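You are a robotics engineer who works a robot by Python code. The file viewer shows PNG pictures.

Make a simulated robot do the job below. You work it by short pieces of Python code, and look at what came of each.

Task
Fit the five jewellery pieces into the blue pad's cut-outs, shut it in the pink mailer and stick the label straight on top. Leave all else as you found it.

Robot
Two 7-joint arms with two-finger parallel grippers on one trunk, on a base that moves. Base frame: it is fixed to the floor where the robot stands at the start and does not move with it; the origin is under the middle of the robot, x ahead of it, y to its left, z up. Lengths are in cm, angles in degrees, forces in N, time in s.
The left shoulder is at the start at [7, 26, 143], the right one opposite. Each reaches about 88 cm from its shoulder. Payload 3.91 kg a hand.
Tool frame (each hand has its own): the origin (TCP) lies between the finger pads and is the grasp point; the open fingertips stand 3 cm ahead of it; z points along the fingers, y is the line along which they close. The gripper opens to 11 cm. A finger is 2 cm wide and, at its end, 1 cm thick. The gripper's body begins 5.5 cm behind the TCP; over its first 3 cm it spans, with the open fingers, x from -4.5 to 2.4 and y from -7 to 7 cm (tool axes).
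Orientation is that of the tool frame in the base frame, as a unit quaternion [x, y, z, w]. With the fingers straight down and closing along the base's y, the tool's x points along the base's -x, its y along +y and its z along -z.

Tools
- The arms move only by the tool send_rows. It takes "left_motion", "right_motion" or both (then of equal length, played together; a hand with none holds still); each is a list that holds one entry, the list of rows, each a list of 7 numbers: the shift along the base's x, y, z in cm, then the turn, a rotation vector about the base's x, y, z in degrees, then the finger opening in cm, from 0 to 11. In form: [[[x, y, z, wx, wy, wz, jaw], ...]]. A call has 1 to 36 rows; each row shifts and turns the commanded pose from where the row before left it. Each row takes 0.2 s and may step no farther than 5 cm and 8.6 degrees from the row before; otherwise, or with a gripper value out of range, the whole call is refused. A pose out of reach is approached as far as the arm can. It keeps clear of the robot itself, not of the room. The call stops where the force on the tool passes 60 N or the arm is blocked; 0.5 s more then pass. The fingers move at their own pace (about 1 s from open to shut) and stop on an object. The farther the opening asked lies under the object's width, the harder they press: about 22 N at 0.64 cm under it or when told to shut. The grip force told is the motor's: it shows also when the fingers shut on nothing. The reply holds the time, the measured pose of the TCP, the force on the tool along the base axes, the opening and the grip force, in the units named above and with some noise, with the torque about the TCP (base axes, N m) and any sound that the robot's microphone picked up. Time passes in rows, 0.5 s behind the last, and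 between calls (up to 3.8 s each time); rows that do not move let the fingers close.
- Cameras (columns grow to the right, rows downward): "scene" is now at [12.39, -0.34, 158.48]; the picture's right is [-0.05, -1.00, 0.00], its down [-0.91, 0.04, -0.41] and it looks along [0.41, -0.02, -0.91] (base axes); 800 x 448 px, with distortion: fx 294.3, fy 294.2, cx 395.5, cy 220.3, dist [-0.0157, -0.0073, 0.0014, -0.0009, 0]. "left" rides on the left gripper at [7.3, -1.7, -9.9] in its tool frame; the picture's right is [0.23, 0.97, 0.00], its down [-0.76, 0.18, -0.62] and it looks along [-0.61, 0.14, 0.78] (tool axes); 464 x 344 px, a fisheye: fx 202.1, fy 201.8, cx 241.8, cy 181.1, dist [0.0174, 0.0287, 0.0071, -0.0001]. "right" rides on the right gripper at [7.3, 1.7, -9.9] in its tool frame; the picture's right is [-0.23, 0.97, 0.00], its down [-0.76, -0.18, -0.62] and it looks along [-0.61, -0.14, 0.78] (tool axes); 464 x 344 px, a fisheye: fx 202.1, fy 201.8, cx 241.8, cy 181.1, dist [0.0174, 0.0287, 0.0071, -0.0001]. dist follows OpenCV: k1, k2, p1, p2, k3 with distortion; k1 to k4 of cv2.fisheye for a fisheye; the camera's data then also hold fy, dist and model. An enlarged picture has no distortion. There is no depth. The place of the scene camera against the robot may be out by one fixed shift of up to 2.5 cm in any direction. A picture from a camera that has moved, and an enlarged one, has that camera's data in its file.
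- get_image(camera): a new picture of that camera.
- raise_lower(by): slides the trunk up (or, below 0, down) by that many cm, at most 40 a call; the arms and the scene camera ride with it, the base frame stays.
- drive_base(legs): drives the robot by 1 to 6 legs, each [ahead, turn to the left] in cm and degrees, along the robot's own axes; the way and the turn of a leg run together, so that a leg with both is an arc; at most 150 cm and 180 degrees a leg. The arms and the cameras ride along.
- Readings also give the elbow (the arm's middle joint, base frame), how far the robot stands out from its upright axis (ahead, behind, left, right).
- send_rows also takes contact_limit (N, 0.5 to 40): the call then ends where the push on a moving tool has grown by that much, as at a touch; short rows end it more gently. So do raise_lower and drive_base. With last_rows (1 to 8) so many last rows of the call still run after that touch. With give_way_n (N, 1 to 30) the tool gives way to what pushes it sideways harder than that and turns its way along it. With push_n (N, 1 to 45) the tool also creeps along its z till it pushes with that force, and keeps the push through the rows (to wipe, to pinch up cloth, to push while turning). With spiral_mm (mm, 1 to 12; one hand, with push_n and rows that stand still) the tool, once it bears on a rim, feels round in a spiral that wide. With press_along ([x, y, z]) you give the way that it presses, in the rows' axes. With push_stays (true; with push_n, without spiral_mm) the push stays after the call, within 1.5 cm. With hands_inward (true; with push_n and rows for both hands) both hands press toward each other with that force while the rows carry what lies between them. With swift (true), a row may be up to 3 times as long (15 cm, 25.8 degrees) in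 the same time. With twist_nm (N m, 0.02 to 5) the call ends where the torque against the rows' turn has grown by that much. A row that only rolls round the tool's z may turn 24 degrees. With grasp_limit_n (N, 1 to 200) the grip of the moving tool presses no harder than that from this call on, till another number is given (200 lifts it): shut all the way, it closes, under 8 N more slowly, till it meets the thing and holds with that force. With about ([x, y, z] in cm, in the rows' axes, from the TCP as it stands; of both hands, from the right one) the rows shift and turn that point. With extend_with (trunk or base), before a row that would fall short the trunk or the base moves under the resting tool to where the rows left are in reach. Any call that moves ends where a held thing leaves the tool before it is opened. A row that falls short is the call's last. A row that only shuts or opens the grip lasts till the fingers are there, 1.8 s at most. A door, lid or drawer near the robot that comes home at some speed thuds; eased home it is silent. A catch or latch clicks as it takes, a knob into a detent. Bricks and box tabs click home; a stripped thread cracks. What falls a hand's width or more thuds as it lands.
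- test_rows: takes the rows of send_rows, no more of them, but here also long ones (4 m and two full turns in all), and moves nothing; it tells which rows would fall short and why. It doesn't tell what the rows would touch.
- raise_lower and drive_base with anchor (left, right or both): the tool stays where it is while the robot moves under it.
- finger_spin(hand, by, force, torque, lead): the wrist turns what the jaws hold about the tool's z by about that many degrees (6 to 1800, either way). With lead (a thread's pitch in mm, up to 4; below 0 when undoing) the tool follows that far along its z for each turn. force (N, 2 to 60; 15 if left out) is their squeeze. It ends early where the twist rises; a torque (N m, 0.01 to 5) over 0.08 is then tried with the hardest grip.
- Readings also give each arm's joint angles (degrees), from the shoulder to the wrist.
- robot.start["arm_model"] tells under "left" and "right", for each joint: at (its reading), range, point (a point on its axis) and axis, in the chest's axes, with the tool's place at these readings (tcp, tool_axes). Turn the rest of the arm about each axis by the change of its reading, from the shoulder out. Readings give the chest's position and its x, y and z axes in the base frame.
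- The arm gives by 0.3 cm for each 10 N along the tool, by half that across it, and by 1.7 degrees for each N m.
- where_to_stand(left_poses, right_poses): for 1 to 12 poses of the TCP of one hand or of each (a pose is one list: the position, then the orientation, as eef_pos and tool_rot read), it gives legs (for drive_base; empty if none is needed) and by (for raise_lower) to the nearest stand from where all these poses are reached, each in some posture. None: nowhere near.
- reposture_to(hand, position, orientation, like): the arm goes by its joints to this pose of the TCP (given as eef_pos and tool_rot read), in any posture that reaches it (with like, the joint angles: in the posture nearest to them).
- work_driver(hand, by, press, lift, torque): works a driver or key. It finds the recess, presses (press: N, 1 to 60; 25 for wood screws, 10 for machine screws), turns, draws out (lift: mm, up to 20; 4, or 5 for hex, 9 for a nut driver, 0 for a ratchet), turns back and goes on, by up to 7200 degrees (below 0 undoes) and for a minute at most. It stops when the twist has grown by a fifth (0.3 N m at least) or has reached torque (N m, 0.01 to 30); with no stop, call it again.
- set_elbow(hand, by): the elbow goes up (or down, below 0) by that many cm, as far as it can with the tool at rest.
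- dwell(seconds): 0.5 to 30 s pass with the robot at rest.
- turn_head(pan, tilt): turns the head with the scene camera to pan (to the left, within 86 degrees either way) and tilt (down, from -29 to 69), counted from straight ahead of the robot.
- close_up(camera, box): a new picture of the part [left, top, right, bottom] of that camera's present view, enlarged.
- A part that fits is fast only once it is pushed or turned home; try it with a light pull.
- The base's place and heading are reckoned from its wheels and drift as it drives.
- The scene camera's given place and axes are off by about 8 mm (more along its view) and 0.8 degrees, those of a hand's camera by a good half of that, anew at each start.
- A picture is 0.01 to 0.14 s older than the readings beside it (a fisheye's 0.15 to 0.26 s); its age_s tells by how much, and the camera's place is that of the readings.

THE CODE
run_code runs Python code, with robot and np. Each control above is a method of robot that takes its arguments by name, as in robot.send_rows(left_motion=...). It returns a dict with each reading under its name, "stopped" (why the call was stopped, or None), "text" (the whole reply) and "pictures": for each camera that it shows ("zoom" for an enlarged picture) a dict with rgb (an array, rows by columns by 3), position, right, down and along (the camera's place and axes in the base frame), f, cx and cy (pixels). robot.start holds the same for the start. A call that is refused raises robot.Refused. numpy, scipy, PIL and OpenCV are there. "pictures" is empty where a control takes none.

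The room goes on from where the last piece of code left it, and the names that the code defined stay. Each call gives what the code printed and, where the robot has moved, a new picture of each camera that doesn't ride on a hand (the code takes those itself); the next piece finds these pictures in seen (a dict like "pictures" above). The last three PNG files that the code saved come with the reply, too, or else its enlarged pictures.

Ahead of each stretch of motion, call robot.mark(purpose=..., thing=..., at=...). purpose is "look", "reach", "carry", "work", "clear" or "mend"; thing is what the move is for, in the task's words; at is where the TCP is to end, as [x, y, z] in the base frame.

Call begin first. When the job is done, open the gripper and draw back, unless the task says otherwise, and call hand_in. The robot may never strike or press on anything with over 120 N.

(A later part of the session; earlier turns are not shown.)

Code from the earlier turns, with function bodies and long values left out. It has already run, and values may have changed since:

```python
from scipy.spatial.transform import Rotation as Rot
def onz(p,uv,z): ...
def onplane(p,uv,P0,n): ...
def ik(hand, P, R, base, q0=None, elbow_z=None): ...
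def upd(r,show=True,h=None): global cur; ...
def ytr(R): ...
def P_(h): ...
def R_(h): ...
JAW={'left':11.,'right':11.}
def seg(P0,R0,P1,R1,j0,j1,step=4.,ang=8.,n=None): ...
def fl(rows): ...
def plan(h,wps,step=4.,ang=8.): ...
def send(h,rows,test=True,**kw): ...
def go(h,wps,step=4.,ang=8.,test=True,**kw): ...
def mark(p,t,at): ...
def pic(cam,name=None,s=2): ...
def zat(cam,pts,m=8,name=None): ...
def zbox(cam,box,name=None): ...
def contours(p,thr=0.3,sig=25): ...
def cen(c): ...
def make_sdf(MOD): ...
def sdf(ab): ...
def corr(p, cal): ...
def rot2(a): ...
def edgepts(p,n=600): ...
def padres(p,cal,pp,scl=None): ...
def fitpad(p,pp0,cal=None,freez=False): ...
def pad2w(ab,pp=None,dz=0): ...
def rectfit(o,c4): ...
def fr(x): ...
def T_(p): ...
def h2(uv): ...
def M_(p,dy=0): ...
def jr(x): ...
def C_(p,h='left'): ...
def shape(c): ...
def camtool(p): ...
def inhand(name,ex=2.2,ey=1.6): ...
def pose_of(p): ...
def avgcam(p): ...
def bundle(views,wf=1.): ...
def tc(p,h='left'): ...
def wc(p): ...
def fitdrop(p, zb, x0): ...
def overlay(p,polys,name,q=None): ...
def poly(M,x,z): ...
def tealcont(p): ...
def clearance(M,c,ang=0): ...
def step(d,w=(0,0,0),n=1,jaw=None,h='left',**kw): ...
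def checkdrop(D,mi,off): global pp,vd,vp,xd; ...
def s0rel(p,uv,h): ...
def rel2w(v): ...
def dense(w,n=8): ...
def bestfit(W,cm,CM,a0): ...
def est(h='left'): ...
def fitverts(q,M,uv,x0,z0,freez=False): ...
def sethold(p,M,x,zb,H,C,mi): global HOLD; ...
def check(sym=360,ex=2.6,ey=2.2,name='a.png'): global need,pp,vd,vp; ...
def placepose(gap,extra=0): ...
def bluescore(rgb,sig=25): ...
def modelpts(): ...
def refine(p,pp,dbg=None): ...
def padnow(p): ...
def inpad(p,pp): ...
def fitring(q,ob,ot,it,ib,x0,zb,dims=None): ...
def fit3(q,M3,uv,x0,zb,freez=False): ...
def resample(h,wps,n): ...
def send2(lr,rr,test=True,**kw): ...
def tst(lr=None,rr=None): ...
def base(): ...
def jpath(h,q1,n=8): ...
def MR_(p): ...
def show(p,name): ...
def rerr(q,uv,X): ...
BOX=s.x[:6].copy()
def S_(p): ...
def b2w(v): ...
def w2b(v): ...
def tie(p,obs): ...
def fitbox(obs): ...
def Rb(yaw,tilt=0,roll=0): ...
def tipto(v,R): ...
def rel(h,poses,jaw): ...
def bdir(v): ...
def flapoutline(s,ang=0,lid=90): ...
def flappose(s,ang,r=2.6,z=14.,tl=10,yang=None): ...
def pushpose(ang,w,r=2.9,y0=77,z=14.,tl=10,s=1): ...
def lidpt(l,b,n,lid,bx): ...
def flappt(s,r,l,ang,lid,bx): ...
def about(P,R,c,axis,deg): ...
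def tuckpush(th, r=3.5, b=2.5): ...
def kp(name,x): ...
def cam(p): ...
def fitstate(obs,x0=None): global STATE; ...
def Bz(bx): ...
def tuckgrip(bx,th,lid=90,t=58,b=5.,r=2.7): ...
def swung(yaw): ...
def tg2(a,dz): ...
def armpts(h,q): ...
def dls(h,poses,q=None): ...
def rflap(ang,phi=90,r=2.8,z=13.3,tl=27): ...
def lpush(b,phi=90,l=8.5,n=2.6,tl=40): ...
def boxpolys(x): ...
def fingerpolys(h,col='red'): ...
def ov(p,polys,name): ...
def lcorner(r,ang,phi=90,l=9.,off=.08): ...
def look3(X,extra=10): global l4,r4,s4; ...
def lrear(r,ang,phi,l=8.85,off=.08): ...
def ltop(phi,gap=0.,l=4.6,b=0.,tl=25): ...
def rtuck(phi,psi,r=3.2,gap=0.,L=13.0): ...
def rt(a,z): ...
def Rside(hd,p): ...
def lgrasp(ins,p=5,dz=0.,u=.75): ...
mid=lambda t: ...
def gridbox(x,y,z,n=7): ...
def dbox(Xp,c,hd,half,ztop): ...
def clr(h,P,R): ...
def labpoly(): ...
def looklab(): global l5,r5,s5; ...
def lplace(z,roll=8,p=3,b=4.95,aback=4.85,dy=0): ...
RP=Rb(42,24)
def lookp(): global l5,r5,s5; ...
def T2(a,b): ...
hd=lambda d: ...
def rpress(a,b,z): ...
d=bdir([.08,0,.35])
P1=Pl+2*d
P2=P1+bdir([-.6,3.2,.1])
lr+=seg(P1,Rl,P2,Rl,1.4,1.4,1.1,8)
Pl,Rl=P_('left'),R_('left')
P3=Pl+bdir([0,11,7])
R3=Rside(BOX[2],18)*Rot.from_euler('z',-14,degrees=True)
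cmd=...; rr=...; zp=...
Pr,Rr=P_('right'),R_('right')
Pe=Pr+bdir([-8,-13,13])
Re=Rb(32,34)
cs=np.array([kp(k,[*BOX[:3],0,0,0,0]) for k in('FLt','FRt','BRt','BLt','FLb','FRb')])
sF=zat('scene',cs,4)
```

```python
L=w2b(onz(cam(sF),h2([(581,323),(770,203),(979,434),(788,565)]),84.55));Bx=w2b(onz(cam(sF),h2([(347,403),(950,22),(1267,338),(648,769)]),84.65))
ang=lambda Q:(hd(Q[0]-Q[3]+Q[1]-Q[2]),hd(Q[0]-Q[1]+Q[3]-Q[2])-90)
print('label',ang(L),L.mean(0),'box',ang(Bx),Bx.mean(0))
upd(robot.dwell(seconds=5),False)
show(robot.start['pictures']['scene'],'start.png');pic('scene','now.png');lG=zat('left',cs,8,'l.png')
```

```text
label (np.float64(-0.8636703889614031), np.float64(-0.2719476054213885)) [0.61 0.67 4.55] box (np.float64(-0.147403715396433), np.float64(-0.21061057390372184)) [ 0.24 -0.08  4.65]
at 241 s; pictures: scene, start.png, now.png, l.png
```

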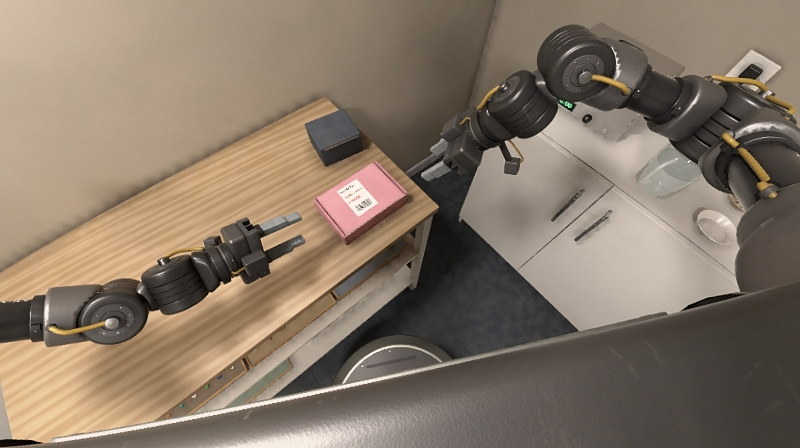

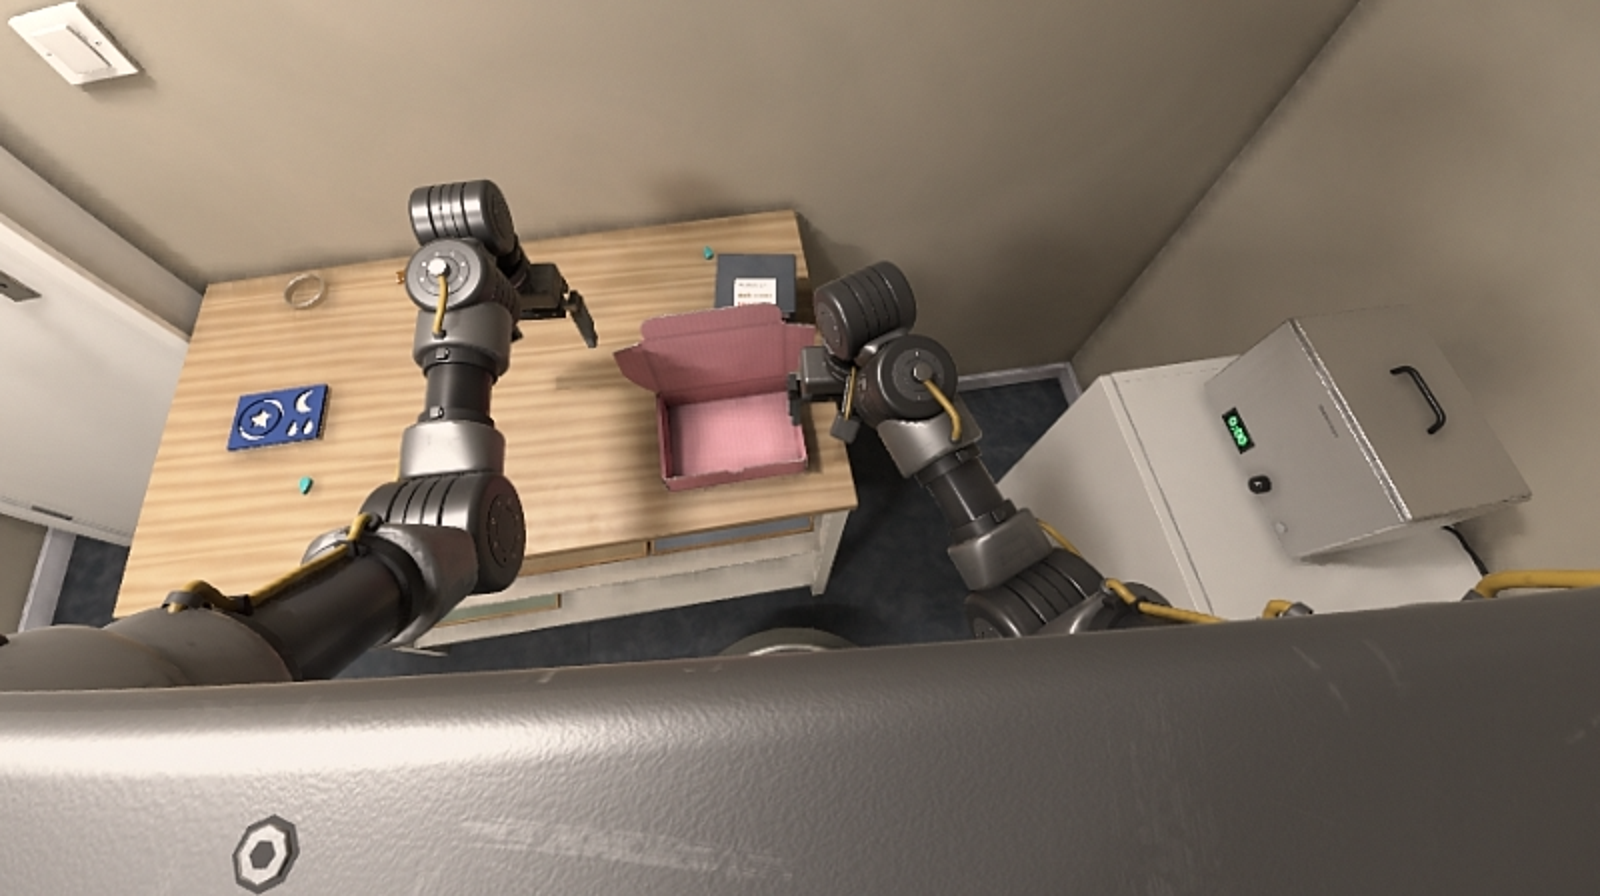

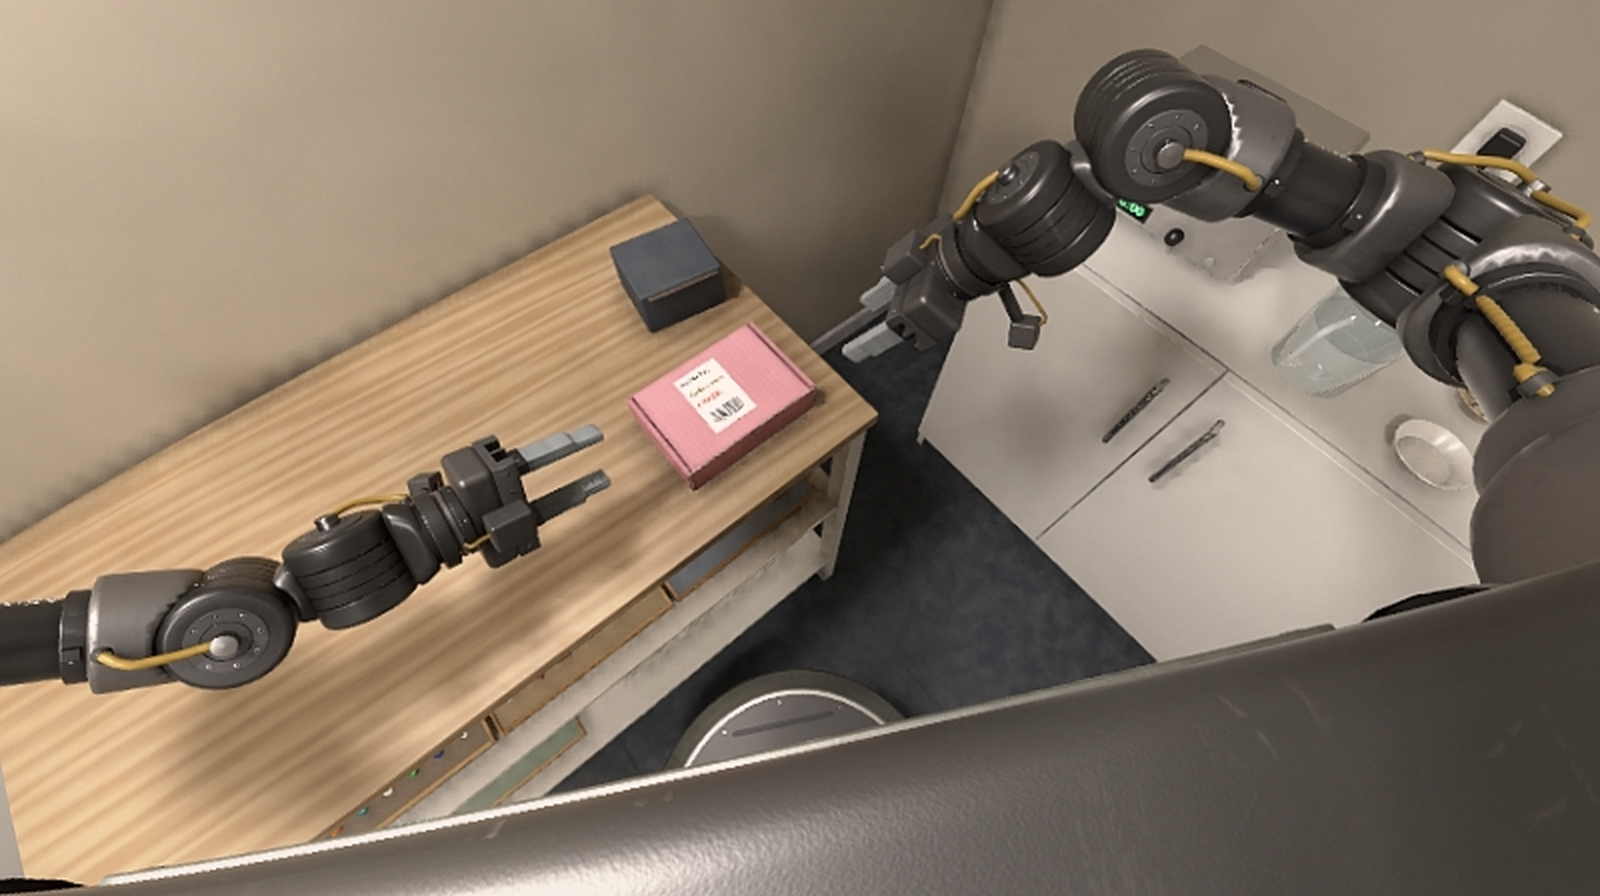

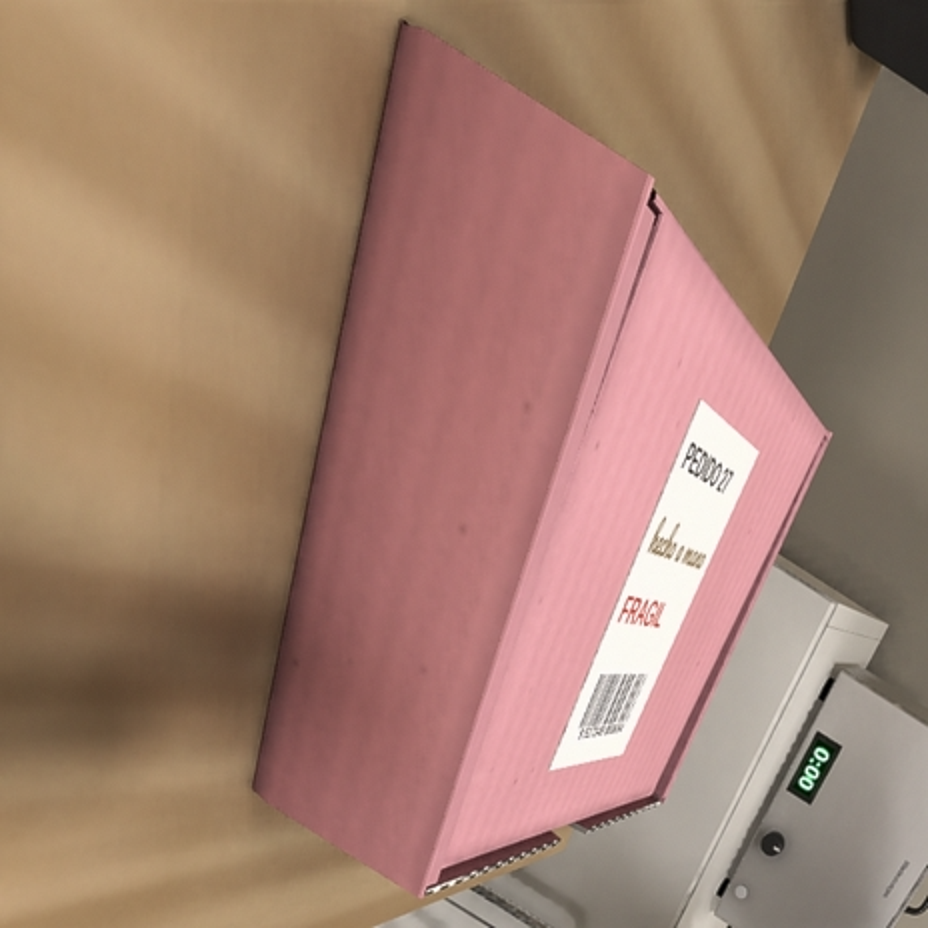

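Request:
hand_in()

```text
Handed in.
```

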